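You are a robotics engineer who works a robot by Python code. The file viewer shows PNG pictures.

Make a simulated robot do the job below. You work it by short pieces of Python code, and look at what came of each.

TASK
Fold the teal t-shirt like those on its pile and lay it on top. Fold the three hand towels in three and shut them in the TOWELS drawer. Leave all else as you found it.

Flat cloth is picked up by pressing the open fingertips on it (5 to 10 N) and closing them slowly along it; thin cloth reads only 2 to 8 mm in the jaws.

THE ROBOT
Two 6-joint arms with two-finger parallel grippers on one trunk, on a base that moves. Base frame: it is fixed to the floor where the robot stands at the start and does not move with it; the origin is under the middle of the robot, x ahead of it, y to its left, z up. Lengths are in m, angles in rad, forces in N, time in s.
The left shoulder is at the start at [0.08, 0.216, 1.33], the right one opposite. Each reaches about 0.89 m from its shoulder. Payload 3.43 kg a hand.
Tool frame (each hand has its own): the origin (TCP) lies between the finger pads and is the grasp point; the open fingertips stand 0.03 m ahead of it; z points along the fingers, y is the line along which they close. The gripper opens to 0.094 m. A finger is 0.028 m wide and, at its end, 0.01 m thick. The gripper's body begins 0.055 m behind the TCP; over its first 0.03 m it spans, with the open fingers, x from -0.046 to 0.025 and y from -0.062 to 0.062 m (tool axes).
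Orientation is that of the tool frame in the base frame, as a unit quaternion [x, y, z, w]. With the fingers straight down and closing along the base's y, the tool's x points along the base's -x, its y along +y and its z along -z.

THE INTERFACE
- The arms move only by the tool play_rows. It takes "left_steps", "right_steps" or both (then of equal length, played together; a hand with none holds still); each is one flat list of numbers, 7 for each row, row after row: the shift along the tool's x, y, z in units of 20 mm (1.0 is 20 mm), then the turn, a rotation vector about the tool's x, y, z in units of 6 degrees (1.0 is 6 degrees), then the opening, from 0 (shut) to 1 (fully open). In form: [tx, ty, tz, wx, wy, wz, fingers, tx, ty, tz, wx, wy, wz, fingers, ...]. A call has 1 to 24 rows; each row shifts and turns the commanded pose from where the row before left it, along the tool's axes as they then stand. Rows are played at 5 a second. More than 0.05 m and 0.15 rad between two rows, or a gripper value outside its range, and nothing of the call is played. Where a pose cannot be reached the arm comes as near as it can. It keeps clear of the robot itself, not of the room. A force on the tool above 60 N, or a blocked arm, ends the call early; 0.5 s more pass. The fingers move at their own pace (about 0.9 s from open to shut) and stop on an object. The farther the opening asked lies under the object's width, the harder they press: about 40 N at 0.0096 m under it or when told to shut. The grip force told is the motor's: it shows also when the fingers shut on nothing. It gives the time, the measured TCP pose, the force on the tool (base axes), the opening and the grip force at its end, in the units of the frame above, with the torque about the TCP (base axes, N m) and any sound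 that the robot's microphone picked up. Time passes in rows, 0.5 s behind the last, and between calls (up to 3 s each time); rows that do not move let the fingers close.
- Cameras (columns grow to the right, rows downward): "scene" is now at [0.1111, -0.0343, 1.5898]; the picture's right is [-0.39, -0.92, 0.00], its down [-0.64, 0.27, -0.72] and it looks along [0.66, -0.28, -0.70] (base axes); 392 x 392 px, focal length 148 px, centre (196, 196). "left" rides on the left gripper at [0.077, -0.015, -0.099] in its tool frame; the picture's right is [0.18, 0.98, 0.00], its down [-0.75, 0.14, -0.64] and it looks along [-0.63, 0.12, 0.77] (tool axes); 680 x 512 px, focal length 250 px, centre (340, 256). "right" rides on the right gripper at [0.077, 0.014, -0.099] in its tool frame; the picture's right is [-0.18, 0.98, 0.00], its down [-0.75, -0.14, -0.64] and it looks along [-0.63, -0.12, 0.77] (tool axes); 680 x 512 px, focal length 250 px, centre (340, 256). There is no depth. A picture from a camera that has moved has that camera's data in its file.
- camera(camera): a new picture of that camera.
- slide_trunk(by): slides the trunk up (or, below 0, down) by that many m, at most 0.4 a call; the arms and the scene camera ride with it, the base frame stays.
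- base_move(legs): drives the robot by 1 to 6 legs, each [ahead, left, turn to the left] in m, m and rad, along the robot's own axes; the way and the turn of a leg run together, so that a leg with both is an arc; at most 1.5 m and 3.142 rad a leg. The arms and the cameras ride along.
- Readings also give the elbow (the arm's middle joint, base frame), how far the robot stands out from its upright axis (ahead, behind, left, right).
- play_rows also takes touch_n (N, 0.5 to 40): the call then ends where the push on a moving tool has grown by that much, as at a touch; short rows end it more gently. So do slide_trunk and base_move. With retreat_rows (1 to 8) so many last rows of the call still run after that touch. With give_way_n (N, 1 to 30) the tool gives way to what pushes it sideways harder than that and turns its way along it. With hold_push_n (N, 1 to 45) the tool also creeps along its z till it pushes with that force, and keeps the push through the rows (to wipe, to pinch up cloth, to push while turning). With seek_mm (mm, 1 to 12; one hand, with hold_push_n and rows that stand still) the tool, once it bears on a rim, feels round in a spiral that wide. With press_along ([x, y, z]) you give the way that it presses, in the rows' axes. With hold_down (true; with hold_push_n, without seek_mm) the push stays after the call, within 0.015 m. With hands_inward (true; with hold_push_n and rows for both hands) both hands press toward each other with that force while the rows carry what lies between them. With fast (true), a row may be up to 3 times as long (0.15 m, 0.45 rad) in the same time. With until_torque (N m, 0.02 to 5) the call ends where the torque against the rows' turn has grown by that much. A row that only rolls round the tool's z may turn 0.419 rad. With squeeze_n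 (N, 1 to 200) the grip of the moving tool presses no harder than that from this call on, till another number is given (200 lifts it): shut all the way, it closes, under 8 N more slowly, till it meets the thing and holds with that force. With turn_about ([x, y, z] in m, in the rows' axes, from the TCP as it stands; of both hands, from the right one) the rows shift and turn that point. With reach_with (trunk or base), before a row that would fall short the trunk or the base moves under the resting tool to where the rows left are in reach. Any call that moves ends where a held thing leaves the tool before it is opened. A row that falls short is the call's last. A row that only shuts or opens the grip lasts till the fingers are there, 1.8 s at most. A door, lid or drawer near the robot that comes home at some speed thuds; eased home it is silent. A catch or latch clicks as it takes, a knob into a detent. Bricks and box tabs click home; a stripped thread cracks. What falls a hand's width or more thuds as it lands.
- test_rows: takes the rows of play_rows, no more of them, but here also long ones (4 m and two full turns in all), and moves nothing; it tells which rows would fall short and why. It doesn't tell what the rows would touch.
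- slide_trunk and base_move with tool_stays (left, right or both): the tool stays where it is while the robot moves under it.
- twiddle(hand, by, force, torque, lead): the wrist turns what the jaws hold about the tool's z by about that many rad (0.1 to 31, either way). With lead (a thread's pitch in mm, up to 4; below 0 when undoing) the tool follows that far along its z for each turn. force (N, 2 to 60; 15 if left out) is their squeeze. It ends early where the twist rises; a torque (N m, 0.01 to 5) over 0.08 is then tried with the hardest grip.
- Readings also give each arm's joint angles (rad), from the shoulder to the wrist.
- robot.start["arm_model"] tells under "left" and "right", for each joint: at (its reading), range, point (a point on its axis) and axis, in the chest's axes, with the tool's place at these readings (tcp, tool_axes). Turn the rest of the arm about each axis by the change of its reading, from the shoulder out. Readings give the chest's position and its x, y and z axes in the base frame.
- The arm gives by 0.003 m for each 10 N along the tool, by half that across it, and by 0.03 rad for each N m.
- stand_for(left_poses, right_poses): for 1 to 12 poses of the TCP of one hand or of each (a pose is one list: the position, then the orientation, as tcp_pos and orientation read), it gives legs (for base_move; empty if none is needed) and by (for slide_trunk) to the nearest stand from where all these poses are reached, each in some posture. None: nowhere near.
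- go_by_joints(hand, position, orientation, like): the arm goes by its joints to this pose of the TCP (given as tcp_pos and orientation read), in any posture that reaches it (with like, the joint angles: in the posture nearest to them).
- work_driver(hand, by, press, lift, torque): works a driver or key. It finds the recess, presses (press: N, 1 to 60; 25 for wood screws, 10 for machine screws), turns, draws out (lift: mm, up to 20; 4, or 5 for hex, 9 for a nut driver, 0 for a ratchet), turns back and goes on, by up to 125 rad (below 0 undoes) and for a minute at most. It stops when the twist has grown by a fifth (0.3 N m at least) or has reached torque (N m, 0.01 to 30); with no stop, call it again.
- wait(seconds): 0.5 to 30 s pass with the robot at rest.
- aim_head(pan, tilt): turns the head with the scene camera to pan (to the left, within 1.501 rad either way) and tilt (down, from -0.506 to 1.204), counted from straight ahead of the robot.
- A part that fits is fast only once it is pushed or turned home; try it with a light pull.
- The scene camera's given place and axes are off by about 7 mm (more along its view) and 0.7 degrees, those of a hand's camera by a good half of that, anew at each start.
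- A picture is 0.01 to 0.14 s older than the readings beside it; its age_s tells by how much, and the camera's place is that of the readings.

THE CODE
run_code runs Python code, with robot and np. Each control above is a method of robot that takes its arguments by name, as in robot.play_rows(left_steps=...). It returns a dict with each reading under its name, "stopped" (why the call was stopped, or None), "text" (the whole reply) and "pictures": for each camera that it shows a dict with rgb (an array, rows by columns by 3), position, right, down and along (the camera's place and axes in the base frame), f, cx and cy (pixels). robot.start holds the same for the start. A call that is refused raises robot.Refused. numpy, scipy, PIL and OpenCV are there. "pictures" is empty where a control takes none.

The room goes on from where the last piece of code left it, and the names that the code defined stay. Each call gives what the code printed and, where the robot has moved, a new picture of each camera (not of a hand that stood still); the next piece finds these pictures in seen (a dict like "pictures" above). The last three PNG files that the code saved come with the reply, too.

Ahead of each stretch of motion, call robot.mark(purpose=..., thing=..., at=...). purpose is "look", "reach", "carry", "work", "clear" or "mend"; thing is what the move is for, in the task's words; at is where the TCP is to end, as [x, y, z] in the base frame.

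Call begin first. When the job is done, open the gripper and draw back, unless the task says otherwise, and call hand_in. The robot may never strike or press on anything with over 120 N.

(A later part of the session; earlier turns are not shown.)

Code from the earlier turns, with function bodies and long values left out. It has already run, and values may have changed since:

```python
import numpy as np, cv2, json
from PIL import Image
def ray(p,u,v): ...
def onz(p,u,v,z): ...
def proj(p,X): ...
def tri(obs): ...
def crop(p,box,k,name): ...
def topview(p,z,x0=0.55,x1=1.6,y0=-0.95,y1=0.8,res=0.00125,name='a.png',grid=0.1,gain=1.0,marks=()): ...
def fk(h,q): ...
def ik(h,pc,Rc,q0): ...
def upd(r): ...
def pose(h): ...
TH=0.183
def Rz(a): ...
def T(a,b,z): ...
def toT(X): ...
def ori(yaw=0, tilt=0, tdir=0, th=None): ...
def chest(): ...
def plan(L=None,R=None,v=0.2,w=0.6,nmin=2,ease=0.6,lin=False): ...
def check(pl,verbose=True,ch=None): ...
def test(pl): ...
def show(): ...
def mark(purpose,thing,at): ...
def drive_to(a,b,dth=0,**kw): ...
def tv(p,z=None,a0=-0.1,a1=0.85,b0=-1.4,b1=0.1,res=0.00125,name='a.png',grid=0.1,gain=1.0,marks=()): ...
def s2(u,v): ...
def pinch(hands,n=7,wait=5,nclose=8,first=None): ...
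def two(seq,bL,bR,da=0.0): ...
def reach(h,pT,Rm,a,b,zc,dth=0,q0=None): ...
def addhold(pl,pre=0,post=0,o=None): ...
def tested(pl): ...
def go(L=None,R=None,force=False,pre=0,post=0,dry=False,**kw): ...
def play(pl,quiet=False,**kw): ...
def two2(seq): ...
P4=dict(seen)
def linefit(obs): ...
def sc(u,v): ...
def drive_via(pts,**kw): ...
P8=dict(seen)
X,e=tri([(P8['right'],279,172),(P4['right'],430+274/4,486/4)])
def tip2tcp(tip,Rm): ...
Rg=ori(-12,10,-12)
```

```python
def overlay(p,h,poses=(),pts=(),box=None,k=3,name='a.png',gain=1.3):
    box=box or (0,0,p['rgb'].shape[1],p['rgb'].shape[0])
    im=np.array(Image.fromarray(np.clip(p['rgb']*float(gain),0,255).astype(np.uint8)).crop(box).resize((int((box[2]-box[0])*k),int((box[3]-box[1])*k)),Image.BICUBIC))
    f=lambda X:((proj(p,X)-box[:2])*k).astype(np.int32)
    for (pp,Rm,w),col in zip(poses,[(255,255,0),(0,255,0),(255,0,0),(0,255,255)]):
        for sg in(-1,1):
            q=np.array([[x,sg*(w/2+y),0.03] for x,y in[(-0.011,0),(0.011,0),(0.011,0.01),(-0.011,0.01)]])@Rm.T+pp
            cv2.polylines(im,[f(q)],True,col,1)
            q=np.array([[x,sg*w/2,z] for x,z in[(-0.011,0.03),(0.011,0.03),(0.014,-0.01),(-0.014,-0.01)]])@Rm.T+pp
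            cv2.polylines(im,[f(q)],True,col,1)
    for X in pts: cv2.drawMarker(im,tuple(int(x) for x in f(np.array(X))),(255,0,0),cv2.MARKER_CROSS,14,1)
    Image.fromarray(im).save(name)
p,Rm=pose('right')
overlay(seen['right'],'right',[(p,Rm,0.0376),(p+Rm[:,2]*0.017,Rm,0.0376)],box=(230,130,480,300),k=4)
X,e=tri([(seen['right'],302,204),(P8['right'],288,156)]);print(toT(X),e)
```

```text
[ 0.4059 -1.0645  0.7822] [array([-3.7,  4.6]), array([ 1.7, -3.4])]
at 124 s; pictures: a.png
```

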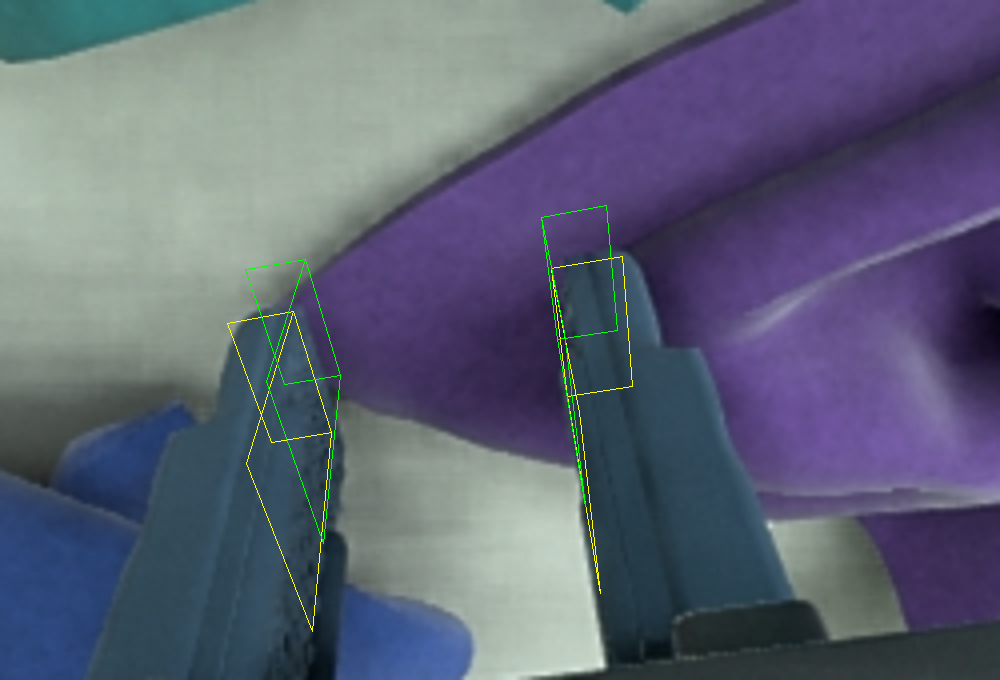

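```python
def pinch_at(tg,n=8,wait=3,nclose=6,v=0.08):
    # tg: hand -> (tcp pos, R): short approach rows and the pinch in one call
    pl=plan(**{('L' if h=='left' else 'R'):[(p,Rm)] for h,(p,Rm) in tg.items()},v=v,ease=0.3)
    r=play(pl,quiet=True)
    if r['stopped']: show();return r
    return pinch(list(tg),n=n,wait=wait,nclose=nclose)
mark('work','purple hand towel',tip2tcp((0.413,-1.035,0.785),Rg))
r=pinch_at({'right':(tip2tcp((0.412,-1.035,0.789),Rg),Rg)})
```

```text
left T [ 0.2257 -0.2988  0.92  ] F [2.1, -0.9, -0.1] w 0.0618 g 0.1
right T [ 0.4084 -1.0336  0.8159] F [-3.2, 1.7, 7.8] w 0.0086 g 5.8
at 133 s; pictures: scene, right
```

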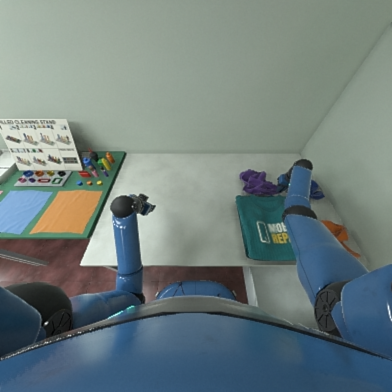

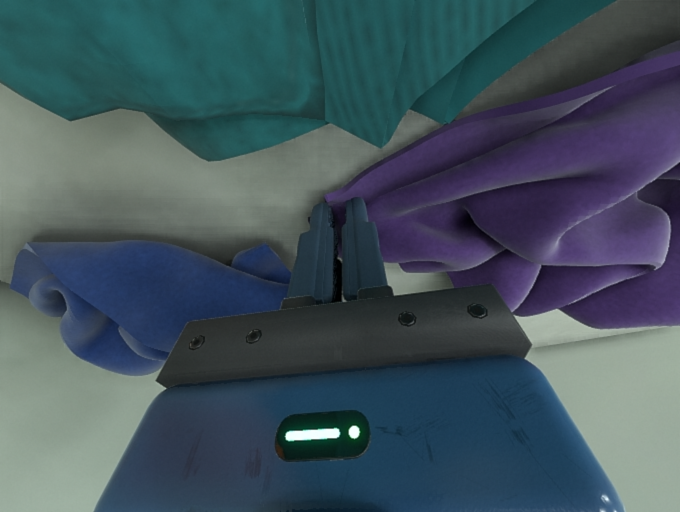

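```python
mark('carry','purple hand towel',T(0.38,-0.58,1.38))
r=go(R=[(T(0.415,-1.03,0.87),ori(-12,13,-12),0),(T(0.44,-0.95,1.0),ori(-10,30,-10),0),(T(0.46,-0.79,1.17),ori(0,55,0),0),(T(0.45,-0.64,1.31),ori(10,72,10),0),(T(0.38,-0.58,1.38),ori(20,80,20),0)],v=0.2,w=0.6)
if r:
    upd(robot.wait(seconds=1.0));crop(robot.camera(camera='scene')['pictures']['scene'],(130,40,290,240),5,'a.png')
```

```text
right rows 22 maxerr 0.0000 [] elbow zmin 1.014 maxdq 0.15 qend [-0.25  1.01  0.    2.09  0.08 -1.71 -0.  ]
left T [ 0.2264 -0.2994  0.9198] F [1.8, 0.1, -0.2] w 0.0618 g 0.0
right T [ 0.3831 -0.5788  1.375 ] F [-3.7, -0.5, -1.8] w 0.0044 g 33.6
at 139 s; pictures: scene, right, a.png
```

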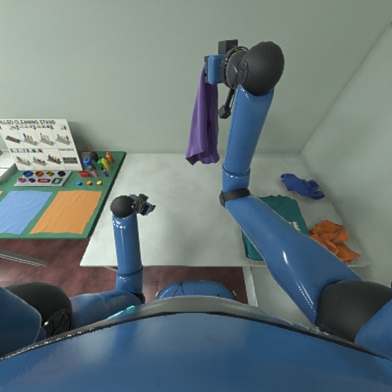

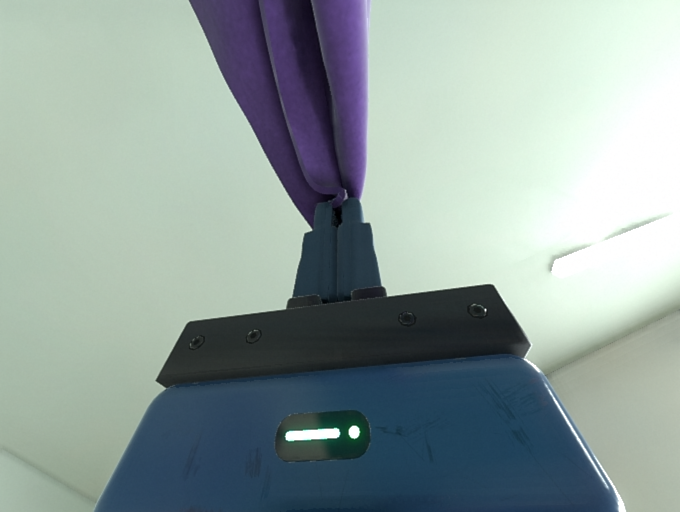

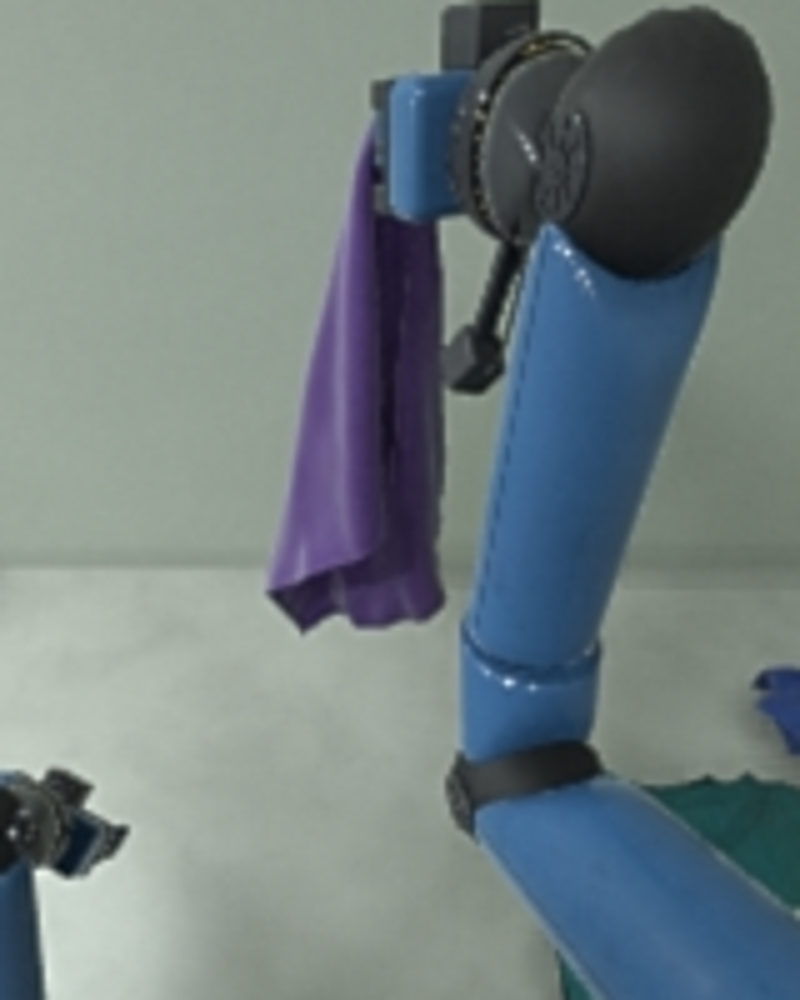

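```python
def ona(p,u,v,a):
    o,d=ray(p,u,v);o=toT(o);d=d@Rz(TH);return o+d*(a-o[0])/d[0]
S=seen['scene']
for uv in[(303,632),(267,592),(380,545),(445,605)]: print(ona(S,130+uv[0]/5,40+uv[1]/5,0.41))
mark('reach','purple hand towel',T(0.28,-0.40,1.04))
r=go(L=[(T(0.28,-0.40,1.04),ori(-48,72,-48),0.7)],v=0.2)
```

```text
[ 0.41   -0.4999  0.9856]
[ 0.41   -0.467   1.0366]
[ 0.41   -0.572   1.0908]
[ 0.41   -0.6389  1.0222]
left rows 10 maxerr 0.0000 [] elbow zmin 0.897 maxdq 0.12 qend [ 0.18  0.13  0.    2.23  0.96 -1.44 -0.66]
left T [ 0.2802 -0.4001  1.0407] F [1.0, 0.6, -0.4] w 0.0649 g 0.1
right T [ 0.3834 -0.5789  1.3747] F [-3.8, -0.5, -1.7] w 0.0042 g 32.8
at 142 s; pictures: scene, left
```

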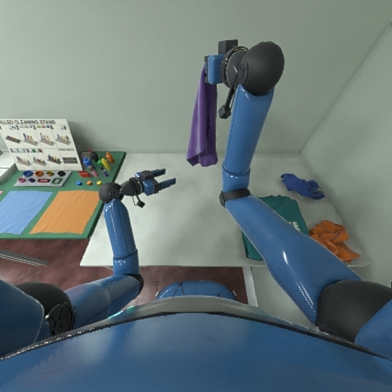

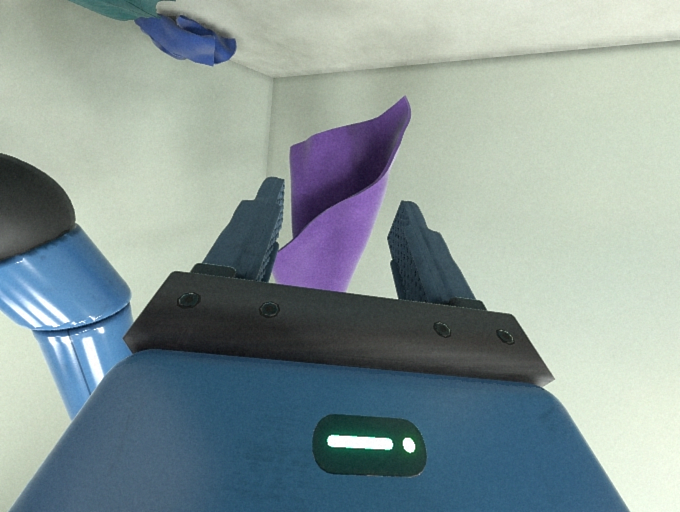

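```python
P9=dict(seen)
crop(P9['scene'],(175,90,235,175),12,'a.png')
im=Image.fromarray(P9['left']['rgb']).crop((240,80,440,310)).resize((800,920),Image.BICUBIC).rotate(180);im.save('b.png')
```

```text
at 142 s; pictures: a.png, b.png
```

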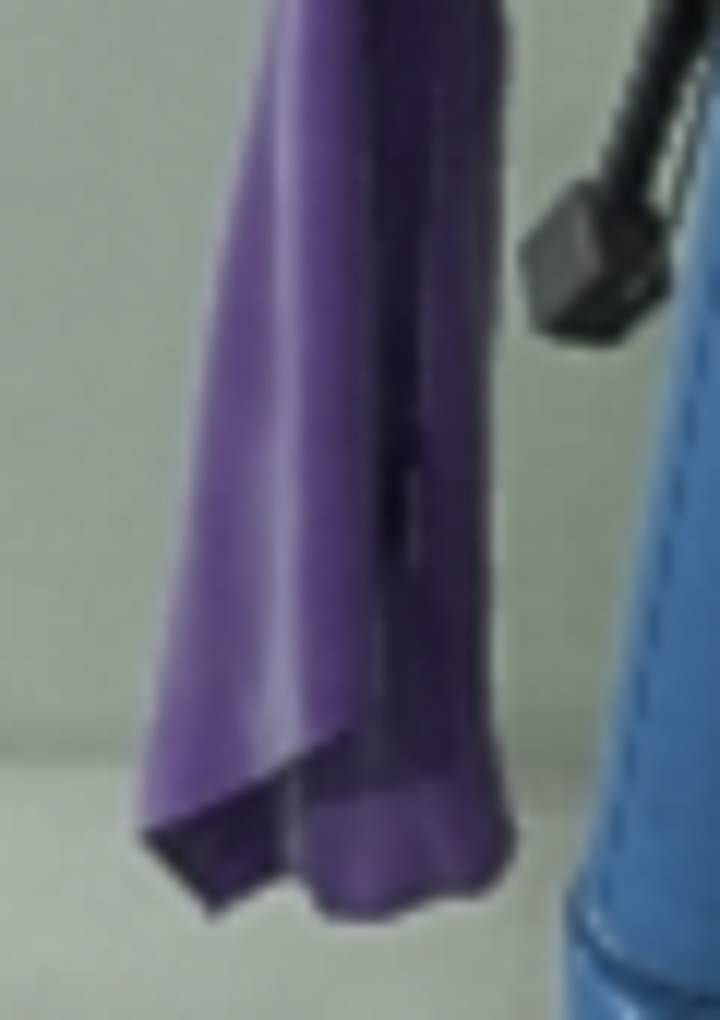

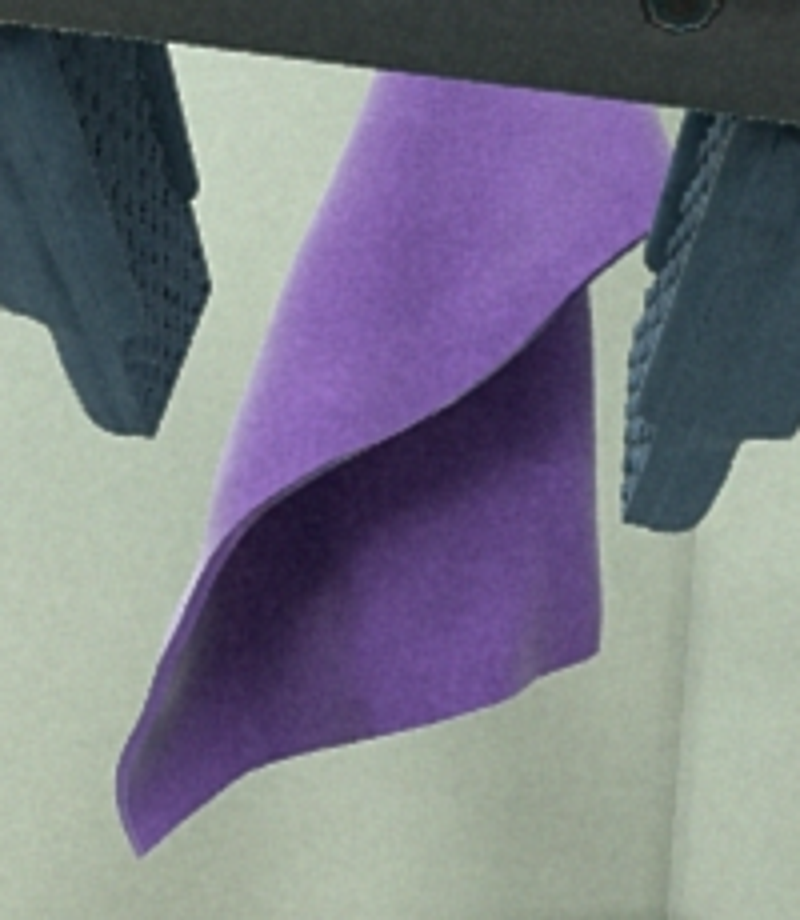

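```python
S,Lc=P9['scene'],P9['left']
def sc(u,v): return (S,175+u/12,90+v/12)
def lc(u,v): return (Lc,440-u/4,310-v/4)
p,Rm=pose('right');A=p+0.025*Rm[:,2];print('A',toT(A))
for k,o in {'C':[sc(213,917),lc(140,857)],'B':[sc(362,728),lc(680,212)],'B2':[sc(380,722),lc(680,212)],'bend':[sc(137,833),lc(205,565)],'bend2':[sc(137,833),lc(120,770)],'d':[sc(345,918),lc(600,652)],'d2':[sc(515,850),lc(600,652)]}.items():
    X,e=tri(o);print(k,toT(X),e,round(np.linalg.norm(X-A),3))
# epipolar lines of left-camera edge points in the scene picture
im=np.array(Image.fromarray(np.clip(S['rgb']*1.6,0,255).astype(np.uint8)).crop((175,120,235,175)).resize((960,880),Image.BICUBIC))
for uv,col in zip([(140,857),(120,770),(225,540),(450,400),(645,237),(600,652)],[(255,0,0),(255,128,0),(255,255,0),(0,255,0),(0,255,255),(255,255,255)]):
    o,d=ray(*lc(*uv));q=((proj(S,np.array([o+d*t for t in np.linspace(0.2,0.5,16)]))-[175,120])*16).astype(np.int32)
    cv2.polylines(im,[q],False,col,1)
    for x in q: cv2.circle(im,tuple(int(y) for y in x),2,col,-1)
Image.fromarray(im).save('a.png')
```

```text
A [ 0.4066 -0.5705  1.3702]
C [ 0.4708 -0.5104  0.9243] [array([0.4, 0.6]), array([2.1, 3.1])] 0.454
B [ 0.3478 -0.566   1.1273] [array([0.3, 0.4]), array([1.2, 1.2])] 0.25
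B2 [ 0.3502 -0.5714  1.1291] [array([0.1, 0.2]), array([0.5, 0.5])] 0.248
bend [ 0.4342 -0.4822  1.0044] [array([0.7, 0.8]), array([3.3, 4. ])] 0.377
bend2 [ 0.4731 -0.4851  0.9567] [array([2. , 2.9]), array([ 9.4, 14.4])] 0.427
d [ 0.3721 -0.5697  1.0065] [array([1. , 2.3]), array([7.4, 8.9])] 0.365
d2 [ 0.4186 -0.6401  1.0047] [array([0.7, 1.7]), array([4.6, 5.5])] 0.372
at 142 s; pictures: a.png
```

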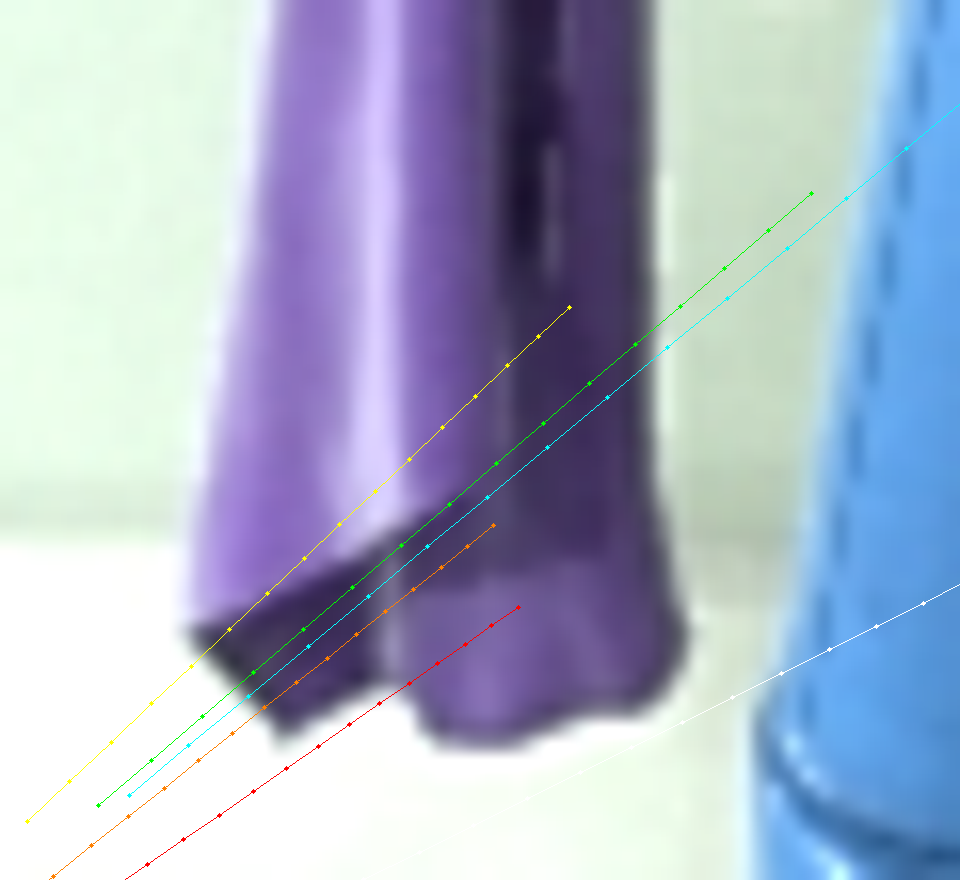

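```python
Rg=ori(-80,65,10)
mark('work','purple hand towel',tip2tcp((0.42,-0.60,1.30),Rg))
r=go(R=[(tip2tcp((0.42,-0.60,1.30),Rg),Rg,0)],v=0.15,w=0.6,post=4)
def views(box=(150,70,260,200),k=8):
    P={c:robot.camera(camera=c)['pictures'][c] for c in('scene','left')}
    im=Image.fromarray(np.clip(P['scene']['rgb']*1.4,0,255).astype(np.uint8)).crop(box);im.resize((im.width*k,im.height*k),Image.BICUBIC).save('a.png')
    return P
P10=views()
```

```text
right rows 16 maxerr 0.0000 [] elbow zmin 1.086 maxdq 0.12 qend [-0.27  0.98  0.    2.04 -0.11 -1.88  1.59]
left T [ 0.28   -0.3999  1.0403] F [0.9, 0.5, -0.3] w 0.0649 g 0.0
right T [ 0.3931 -0.6047  1.3131] F [-3.0, 1.0, -2.4] w 0.0033 g 30.0
at 147 s; pictures: scene, right, a.png
```

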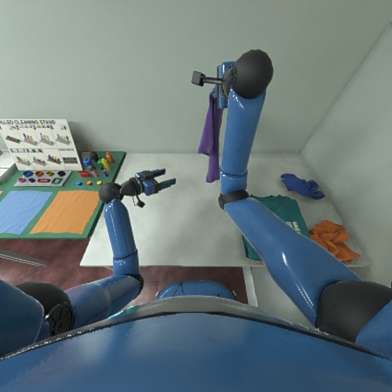

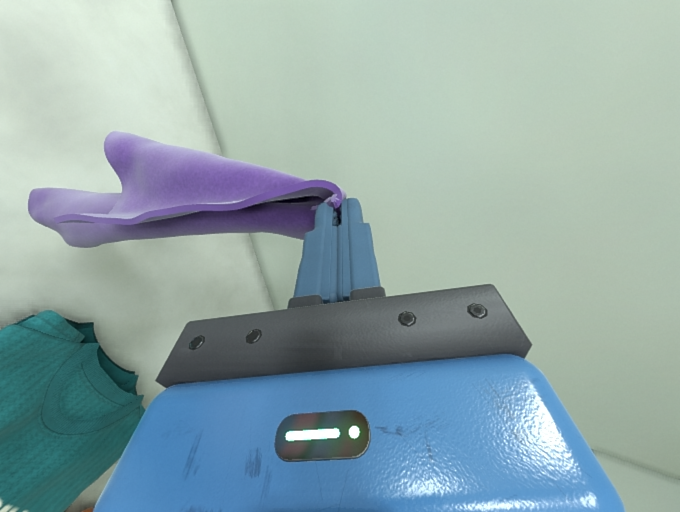

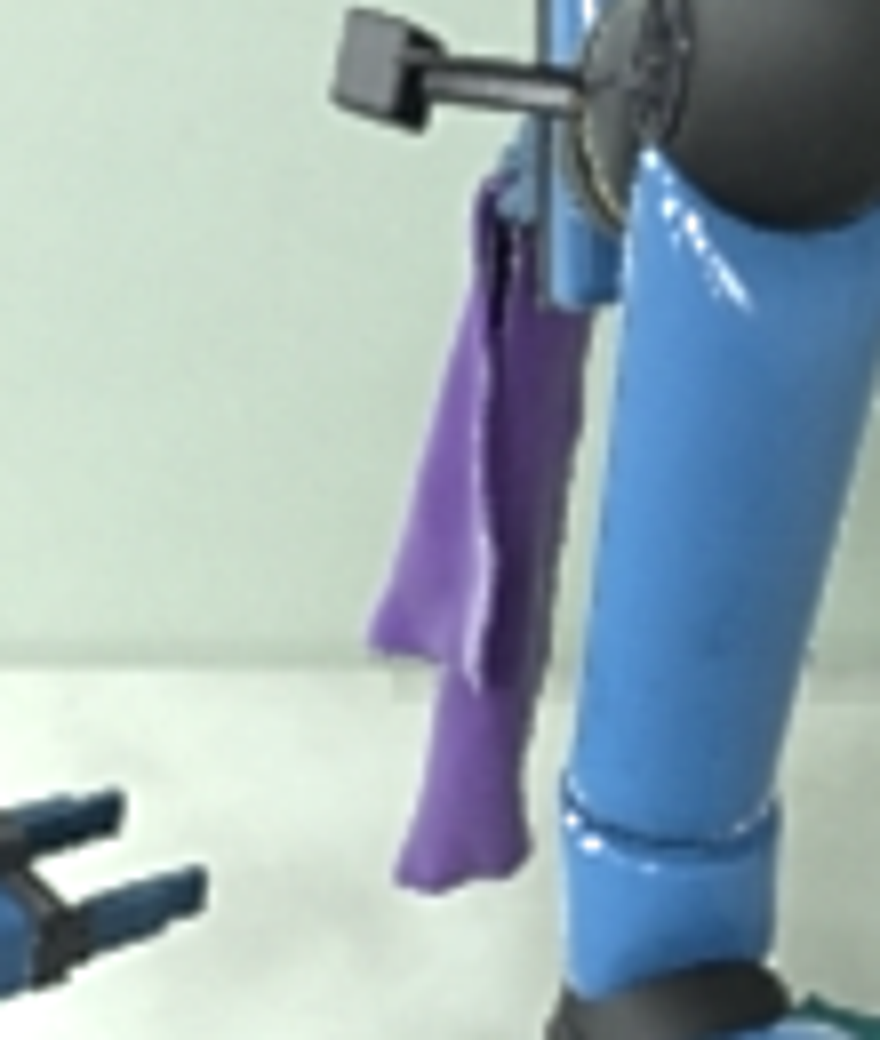

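```python
P10['right']=seen['right']
Image.fromarray(P10['left']['rgb']).rotate(180).resize((1360,1024),Image.BICUBIC).save('b.png')
crop(P10['right'],(10,110,400,270),3.4,'c.png')
```

```text
at 147 s; pictures: b.png, c.png
```

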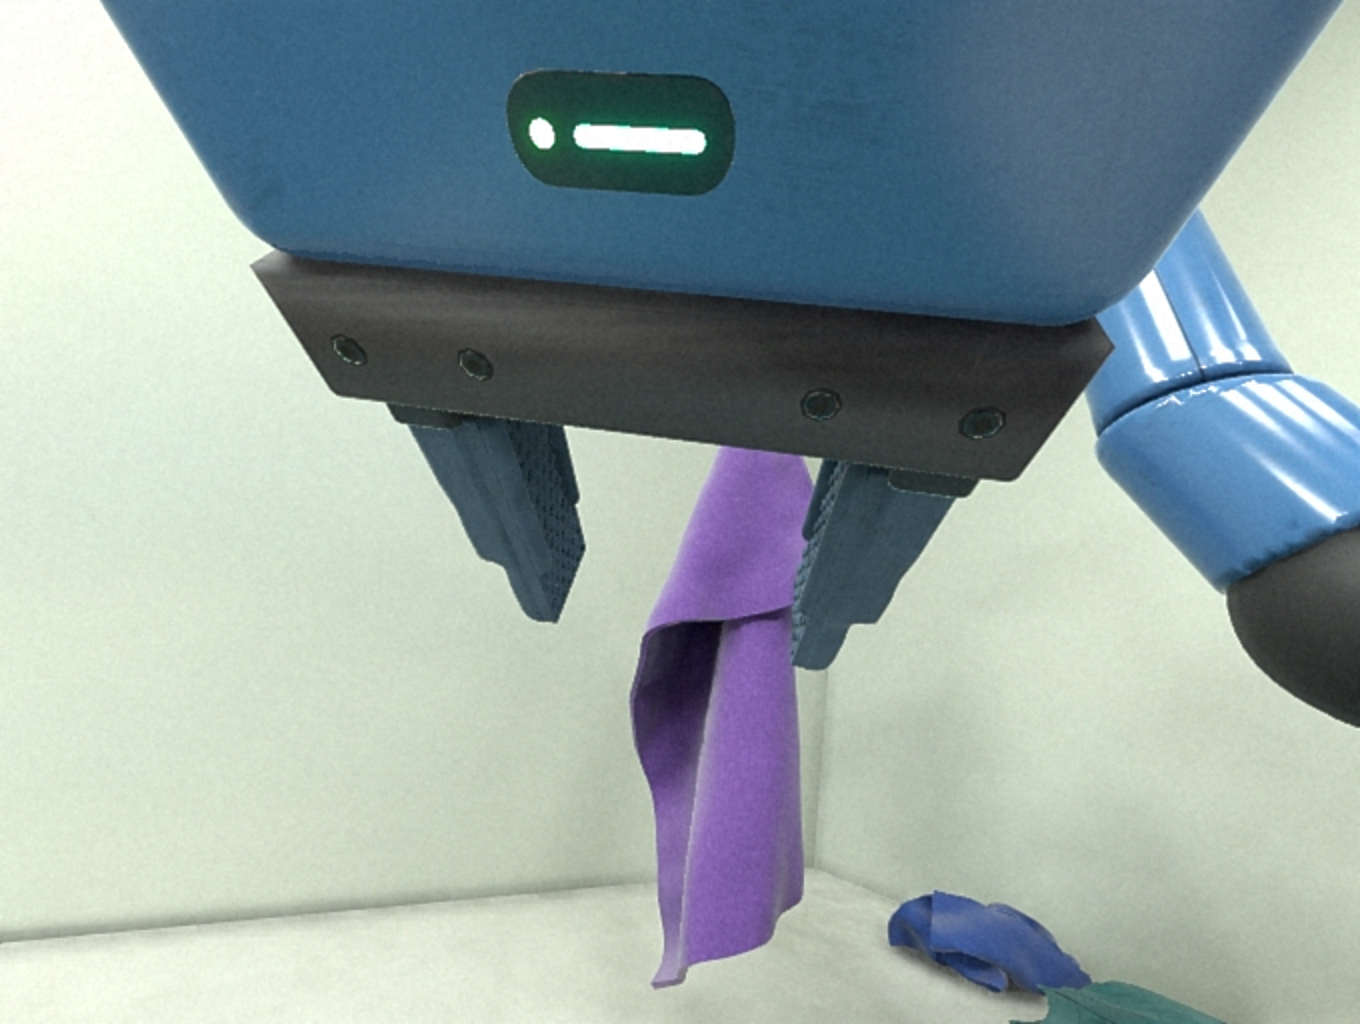

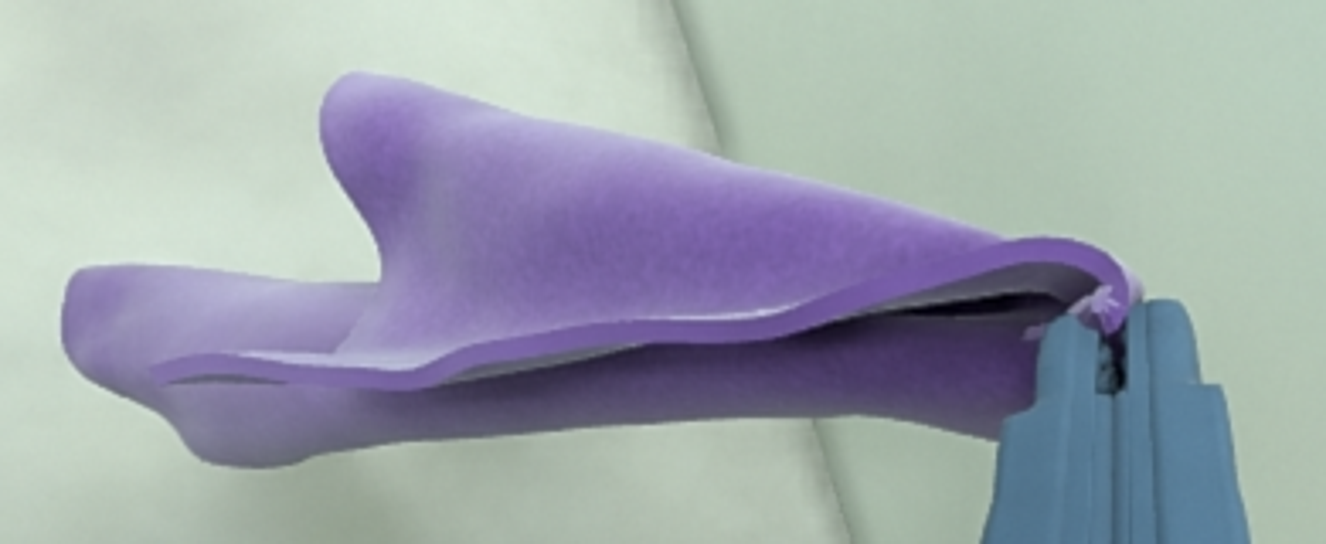

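```python
S,Lc,Rc_=P10['scene'],P10['left'],P10['right']
def sc(u,v): return (S,150+u/8,70+v/8)
def lc(u,v): return (Lc,680-u/2,512-v/2)
def rc(u,v): return (Rc_,10+u/3.4,110+v/3.4)
p,Rm=pose('right');A=p+0.028*Rm[:,2];print('A',toT(A))
for k,o in {'B':[sc(478,690),rc(152,378)],'bend':[sc(368,648),rc(325,90),lc(650,630)],'mid':[sc(443,662),rc(381,272),lc(722,620)],'mid2':[rc(381,272),lc(740,617)],'e':[rc(335,355),lc(790,605)],'edge':[sc(490,570),rc(415,378)]}.items():
    X,e=tri(o);print(k,toT(X),e,round(np.linalg.norm(X-A),3))
```

```text
A [ 0.4181 -0.6002  1.3012]
B [ 0.3534 -0.5884  1.0974] [array([ 0.6, -0.1]), array([-2.8, -3.1])] 0.214
bend [ 0.4408 -0.5337  1.046 ] [array([1.4, 1.8]), array([ 4. , -9.5]), array([-1.6,  2.9])] 0.265
mid [ 0.4204 -0.5789  1.0608] [array([1.7, 0.3]), array([ -2.1, -10.3]), array([-1.8,  0.4])] 0.241
mid2 [ 0.4159 -0.5878  1.0647] [array([-0.1,  0.3]), array([0.2, 0.1])] 0.237
e [ 0.3896 -0.6034  1.0776] [array([-1.6,  2.1]), array([1.7, 0.5])] 0.225
edge [ 0.376  -0.592   1.1544] [array([ 0.9, -0.2]), array([-3.7, -4.4])] 0.153
at 147 s; pictures: none, as the robot has not moved
```

```python
Rl=ori(-35,80,-35);G=T(0.354,-0.585,1.106)
mark('reach','purple hand towel',G)
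r=go(L=[(G-0.065*Rl[:,2],Rl,0.66)],v=0.15)
if r:
    p,Rm=pose('left');Pl=robot.camera(camera='left')['pictures']['left']
    overlay(Pl,'left',[(G,Rl,0.062)],pts=[T(0.354,-0.592,1.095)],box=(220,60,480,320),k=4,gain=1.0)
    Pr=robot.camera(camera='right')['pictures']['right']
    overlay(Pr,'left',[(G,Rl,0.062)],pts=[T(0.354,-0.592,1.095)],box=(0,60,380,320),k=3,gain=1.0,name='b.png')
```

```text
left rows 8 maxerr 0.0000 [] elbow zmin 0.905 maxdq 0.13 qend [-0.36  0.23  0.    2.29  0.28 -1.15 -0.16]
left T [ 0.301  -0.5487  1.1175] F [1.5, 1.8, -0.4] w 0.0618 g 0.1
right T [ 0.3932 -0.6049  1.3131] F [-3.0, 1.2, -2.4] w 0.0033 g 29.2
at 150 s; pictures: scene, left, a.png, b.png
```

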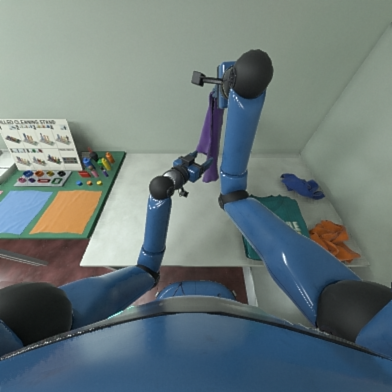

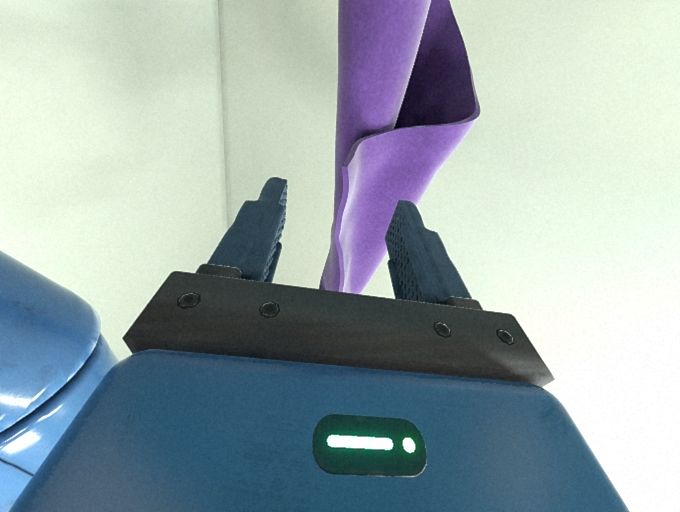

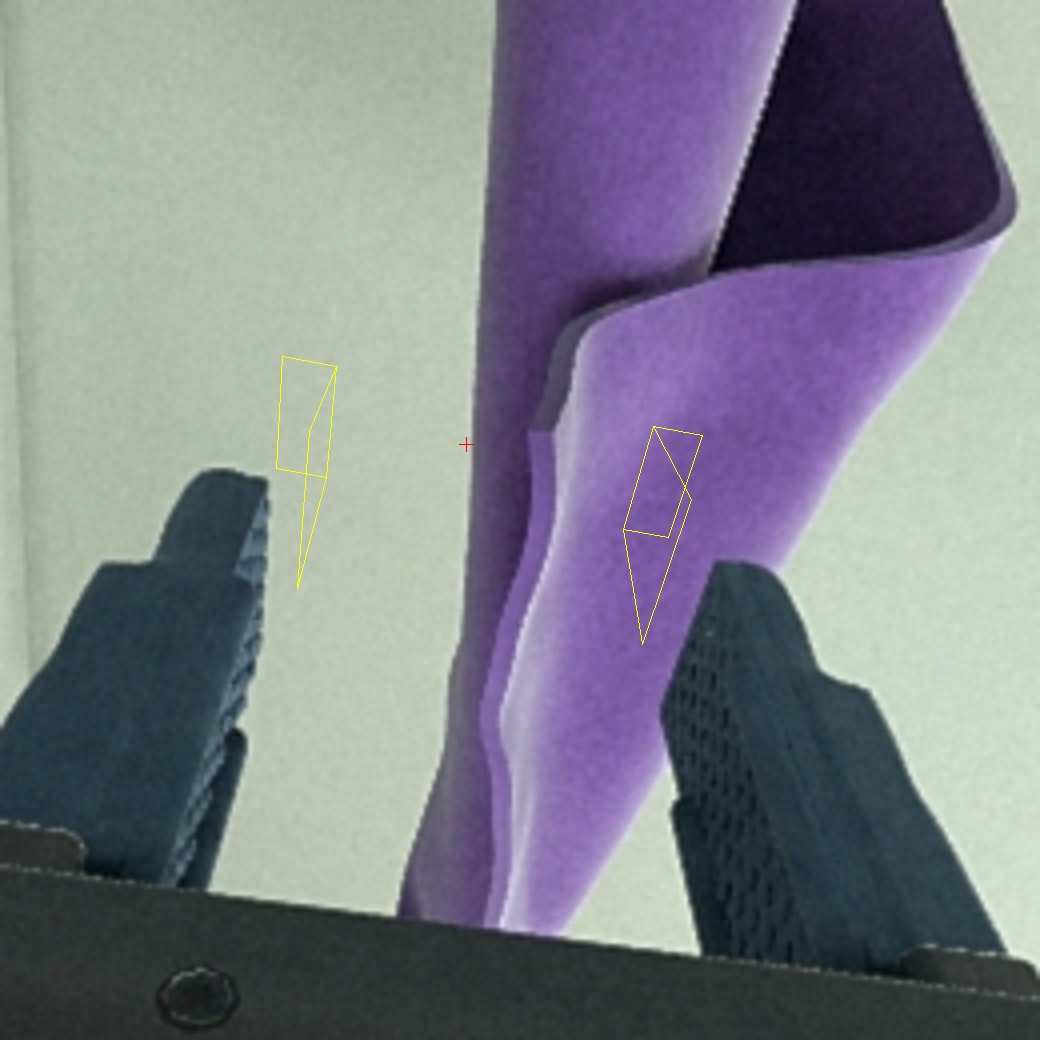

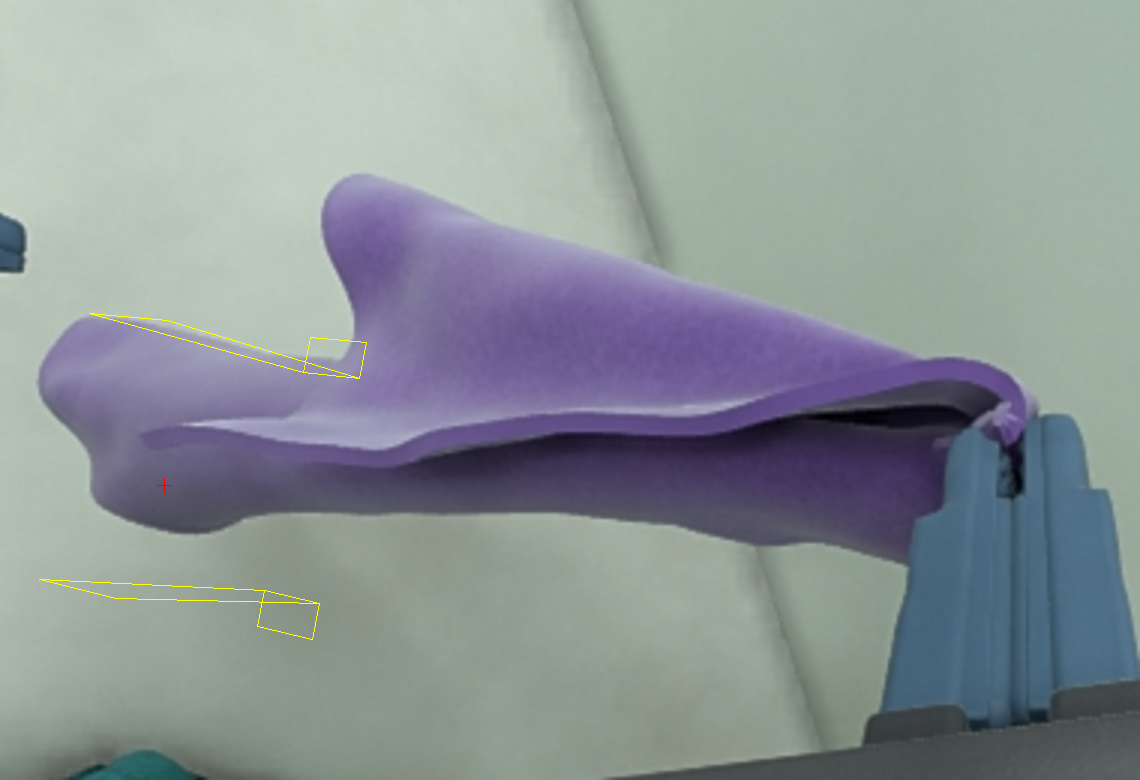

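```python
X,e=tri([(Pl,220+542/4,60+432/4),(Pr,141/3,60+440/3)]);print(toT(X),e,np.linalg.norm(X-A));B=X
X,e=tri([(Pl,220+490/4,60+715/4),(Pr,380/3,60+457/3)]);print('edge',toT(X),e)
X,e=tri([(Pl,220+1012/4,60+210/4),(Pr,335/3,60+190/3)]);print('bend',toT(X),e)
X,e=tri([(Pl,220+585/4,60+325/4),(Pr,290/3,60+418/3)]);print('low',toT(X),e)
print(Rl.T@(B-G))
```

```text
[ 0.3571 -0.5806  1.0899] [array([-1.3, -0.2]), array([ 0. , -1.2])] 0.22083247881229834
edge [ 0.3768 -0.5889  1.1537] [array([-0.2, -0.1]), array([ 0. , -0.3])]
bend [ 0.4457 -0.5328  1.0417] [array([2.6, 0.8]), array([0.7, 2.3])]
low [ 0.3897 -0.5899  1.0751] [array([2.8, 0.6]), array([0.1, 2.5])]
[0.0158 0.0054 0.0028]
at 150 s; pictures: none, as the robot has not moved
```

```python
G=T(0.355,-0.579,1.104)
mark('reach','purple hand towel',G)
pl=plan(L=[(G,Rl,0.6)],v=0.08)
if check(pl) and tested(pl):
    pl['left']['rows']=np.vstack([pl['left']['rows']]+[[0,0,0,0,0,0,o] for o in(0.4,0.2,0,0)])
    r=play(pl)
```

```text
left rows 7 maxerr 0.0000 [] elbow zmin 0.915 maxdq 0.04 qend [-0.39  0.33  0.    2.07  0.27 -1.03 -0.18]
left T [ 0.3552 -0.5789  1.1039] F [0.9, 0.1, 0.0] w 0.0068 g 28.9
right T [ 0.3931 -0.6047  1.3131] F [-2.9, 1.1, -2.5] w 0.0033 g 29.6
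at 154 s; pictures: scene, left
```

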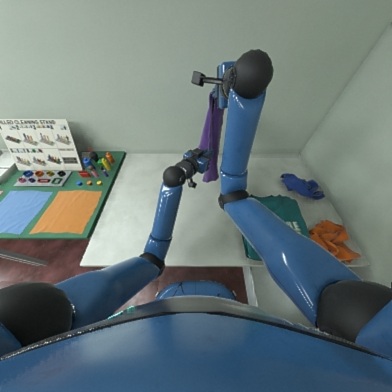

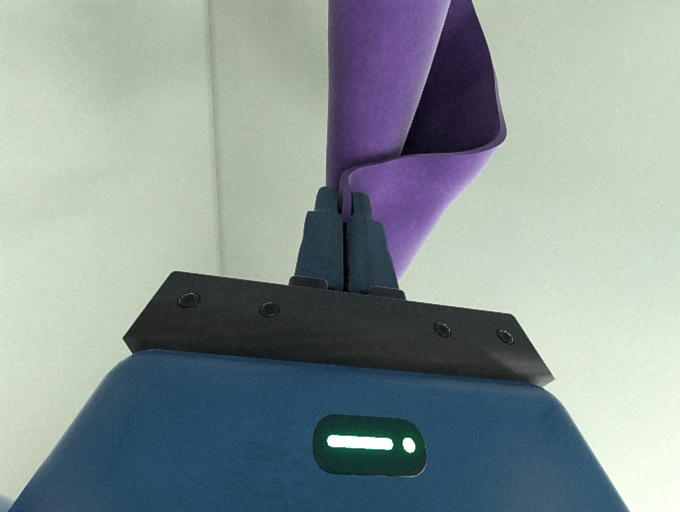

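```python
Lw=[];Rw=[]
for Atip,ang,da,d,Rl_,Rr_ in[((0.425,-0.607,1.285),22,-0.035,0.203,ori(-50,70,-45),ori(-82,62,8)),((0.437,-0.617,1.25),52,-0.015,0.21,ori(-70,55,-35),ori(-86,56,4)),((0.45,-0.63,1.215),90,0,0.218,ori(-90,50,0),ori(-90,50,0))]:
    t=np.radians(ang);Bt=np.array(Atip)+[da,d*np.sin(t),-d*np.cos(t)]
    Lw.append((tip2tcp(Bt,Rl_),Rl_,0));Rw.append((tip2tcp(Atip,Rr_),Rr_,0))
mark('work','purple hand towel',Lw[-1][0])
r=go(Lw,Rw,v=0.13,w=0.5,post=3)
if r: P11=views((130,70,270,200))
```

```text
left rows 18 maxerr 0.0000 [] elbow zmin 0.930 maxdq 0.12 qend [-0.22  0.95  0.    1.85 -0.17 -1.94 -1.5 ]
right rows 18 maxerr 0.0000 [] elbow zmin 1.079 maxdq 0.01 qend [-0.25  0.95  0.    1.85 -0.22 -1.94  1.66]
left T [ 0.4255 -0.4123  1.2342] F [2.1, -2.0, -1.3] w 0.0066 g 28.5
right T [ 0.4266 -0.6299  1.2343] F [-4.2, 5.1, -1.6] w 0.0033 g 29.4
at 159 s; pictures: scene, right, left, a.png
```

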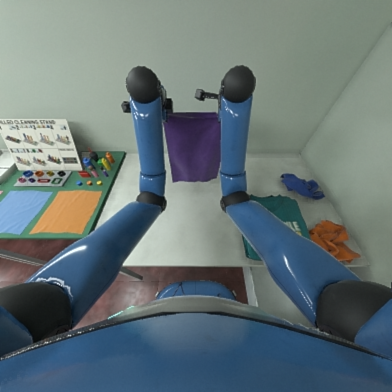

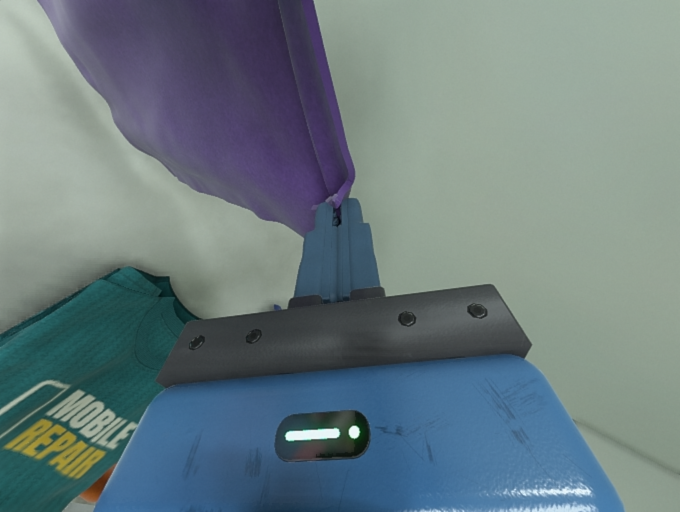

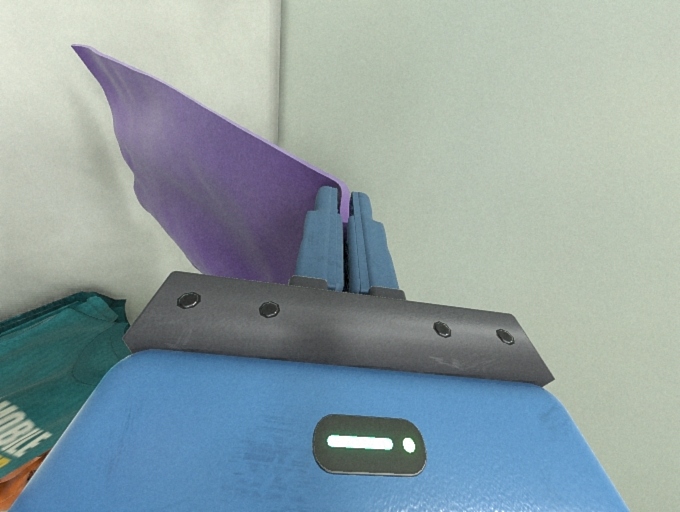

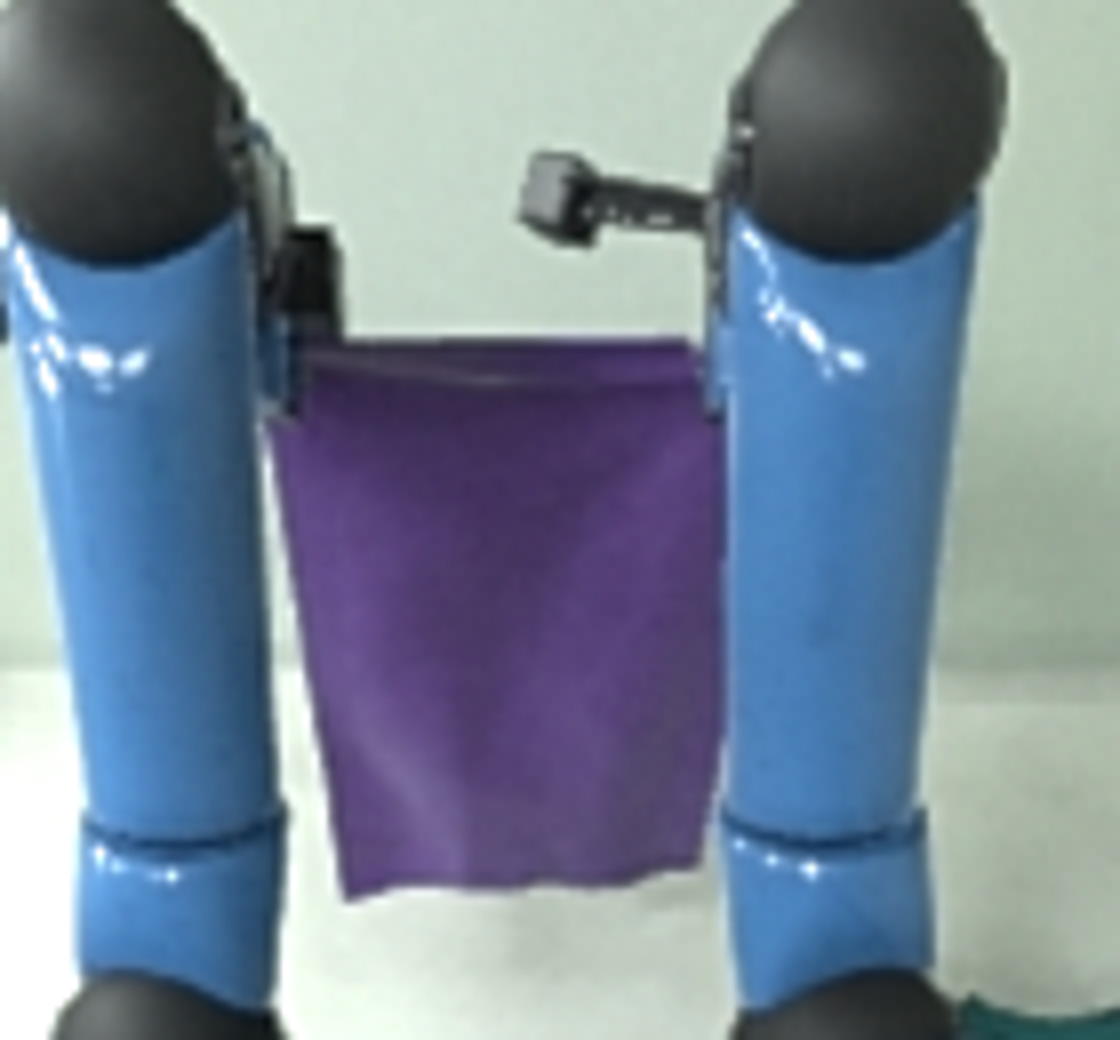

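```python
S,Lc,Rc_=P11['scene'],P11['left'],seen['right']
def sc(u,v): return (S,130+u/8,70+v/8)
for k,o in {'BL':[sc(346,902),(Lc,72,46)],'BR':[sc(700,865),(Rc_,115,123),(Lc,134,190)],'BR2':[(Rc_,115,123),(Lc,134,190)]}.items():
    X,e=tri(o);print(k,toT(X),e)
crop(Rc_,(270,150,390,260),8,'b.png')
```

```text
BL [ 0.4327 -0.3897  0.8311] [array([-0.1,  0.1]), array([0.8, 0.9])]
BR [ 0.4478 -0.5999  0.8338] [array([-9.4,  2.8]), array([16.4, 20. ]), array([13.2, 18.9])]
BR2 [ 0.4466 -0.5744  0.8116] [array([-1.7,  0.6]), array([ 1.6, -0.3])]
at 159 s; pictures: b.png
```

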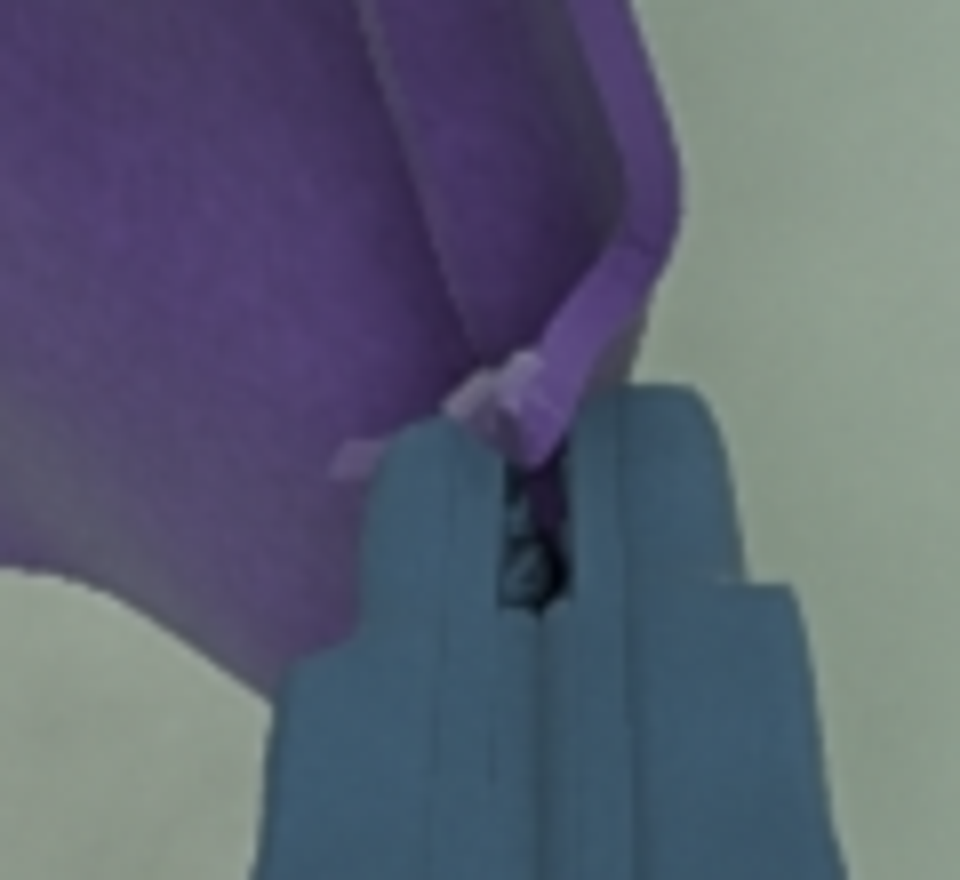

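```python
def pair(seq,bL,bR,yl=-90,yr=-90,daR=0,dzR=0):
    L=[(tip2tcp((a,bL,z),ori(yl,t,0)),ori(yl,t,0),o) for a,z,t,o in seq];R=[(tip2tcp((a+daR,bR,z+dzR),ori(yr,t,0)),ori(yr,t,0),o) for a,z,t,o in seq];return dict(L=L,R=R)
bL,bR=-0.413,-0.629
seq1=[(0.452,1.18,49,0),(0.425,1.152,48,0),(0.28,1.01,40,0),(0.16,0.905,30,0),(0.128,0.885,27,0)]
mark('work','purple hand towel',T(0.115,bL,0.91))
r=go(**pair(seq1,bL,bR),v=0.13,w=0.5)
if r:
    S=robot.camera(camera='scene')['pictures']['scene'];tv(S,0.785,a0=-0.02,a1=0.55,b0=-0.85,b1=-0.2,res=0.0007,grid=0.05)
```

```text
left rows 20 maxerr 0.0000 [] elbow zmin 0.895 maxdq 0.08 qend [-0.46 -0.19  0.    2.54 -0.21 -1.92 -1.24]
right rows 20 maxerr 0.0000 [] elbow zmin 0.895 maxdq 0.08 qend [-0.54 -0.17  0.    2.52 -0.26 -1.94  1.98]
left T [ 0.1132 -0.4138  0.9133] F [1.3, 0.0, 0.8] w 0.0066 g 28.8
right T [ 0.1132 -0.6278  0.9134] F [-1.9, 1.4, 0.1] w 0.0031 g 28.8
at 164 s; pictures: scene, right, left, a.png
```

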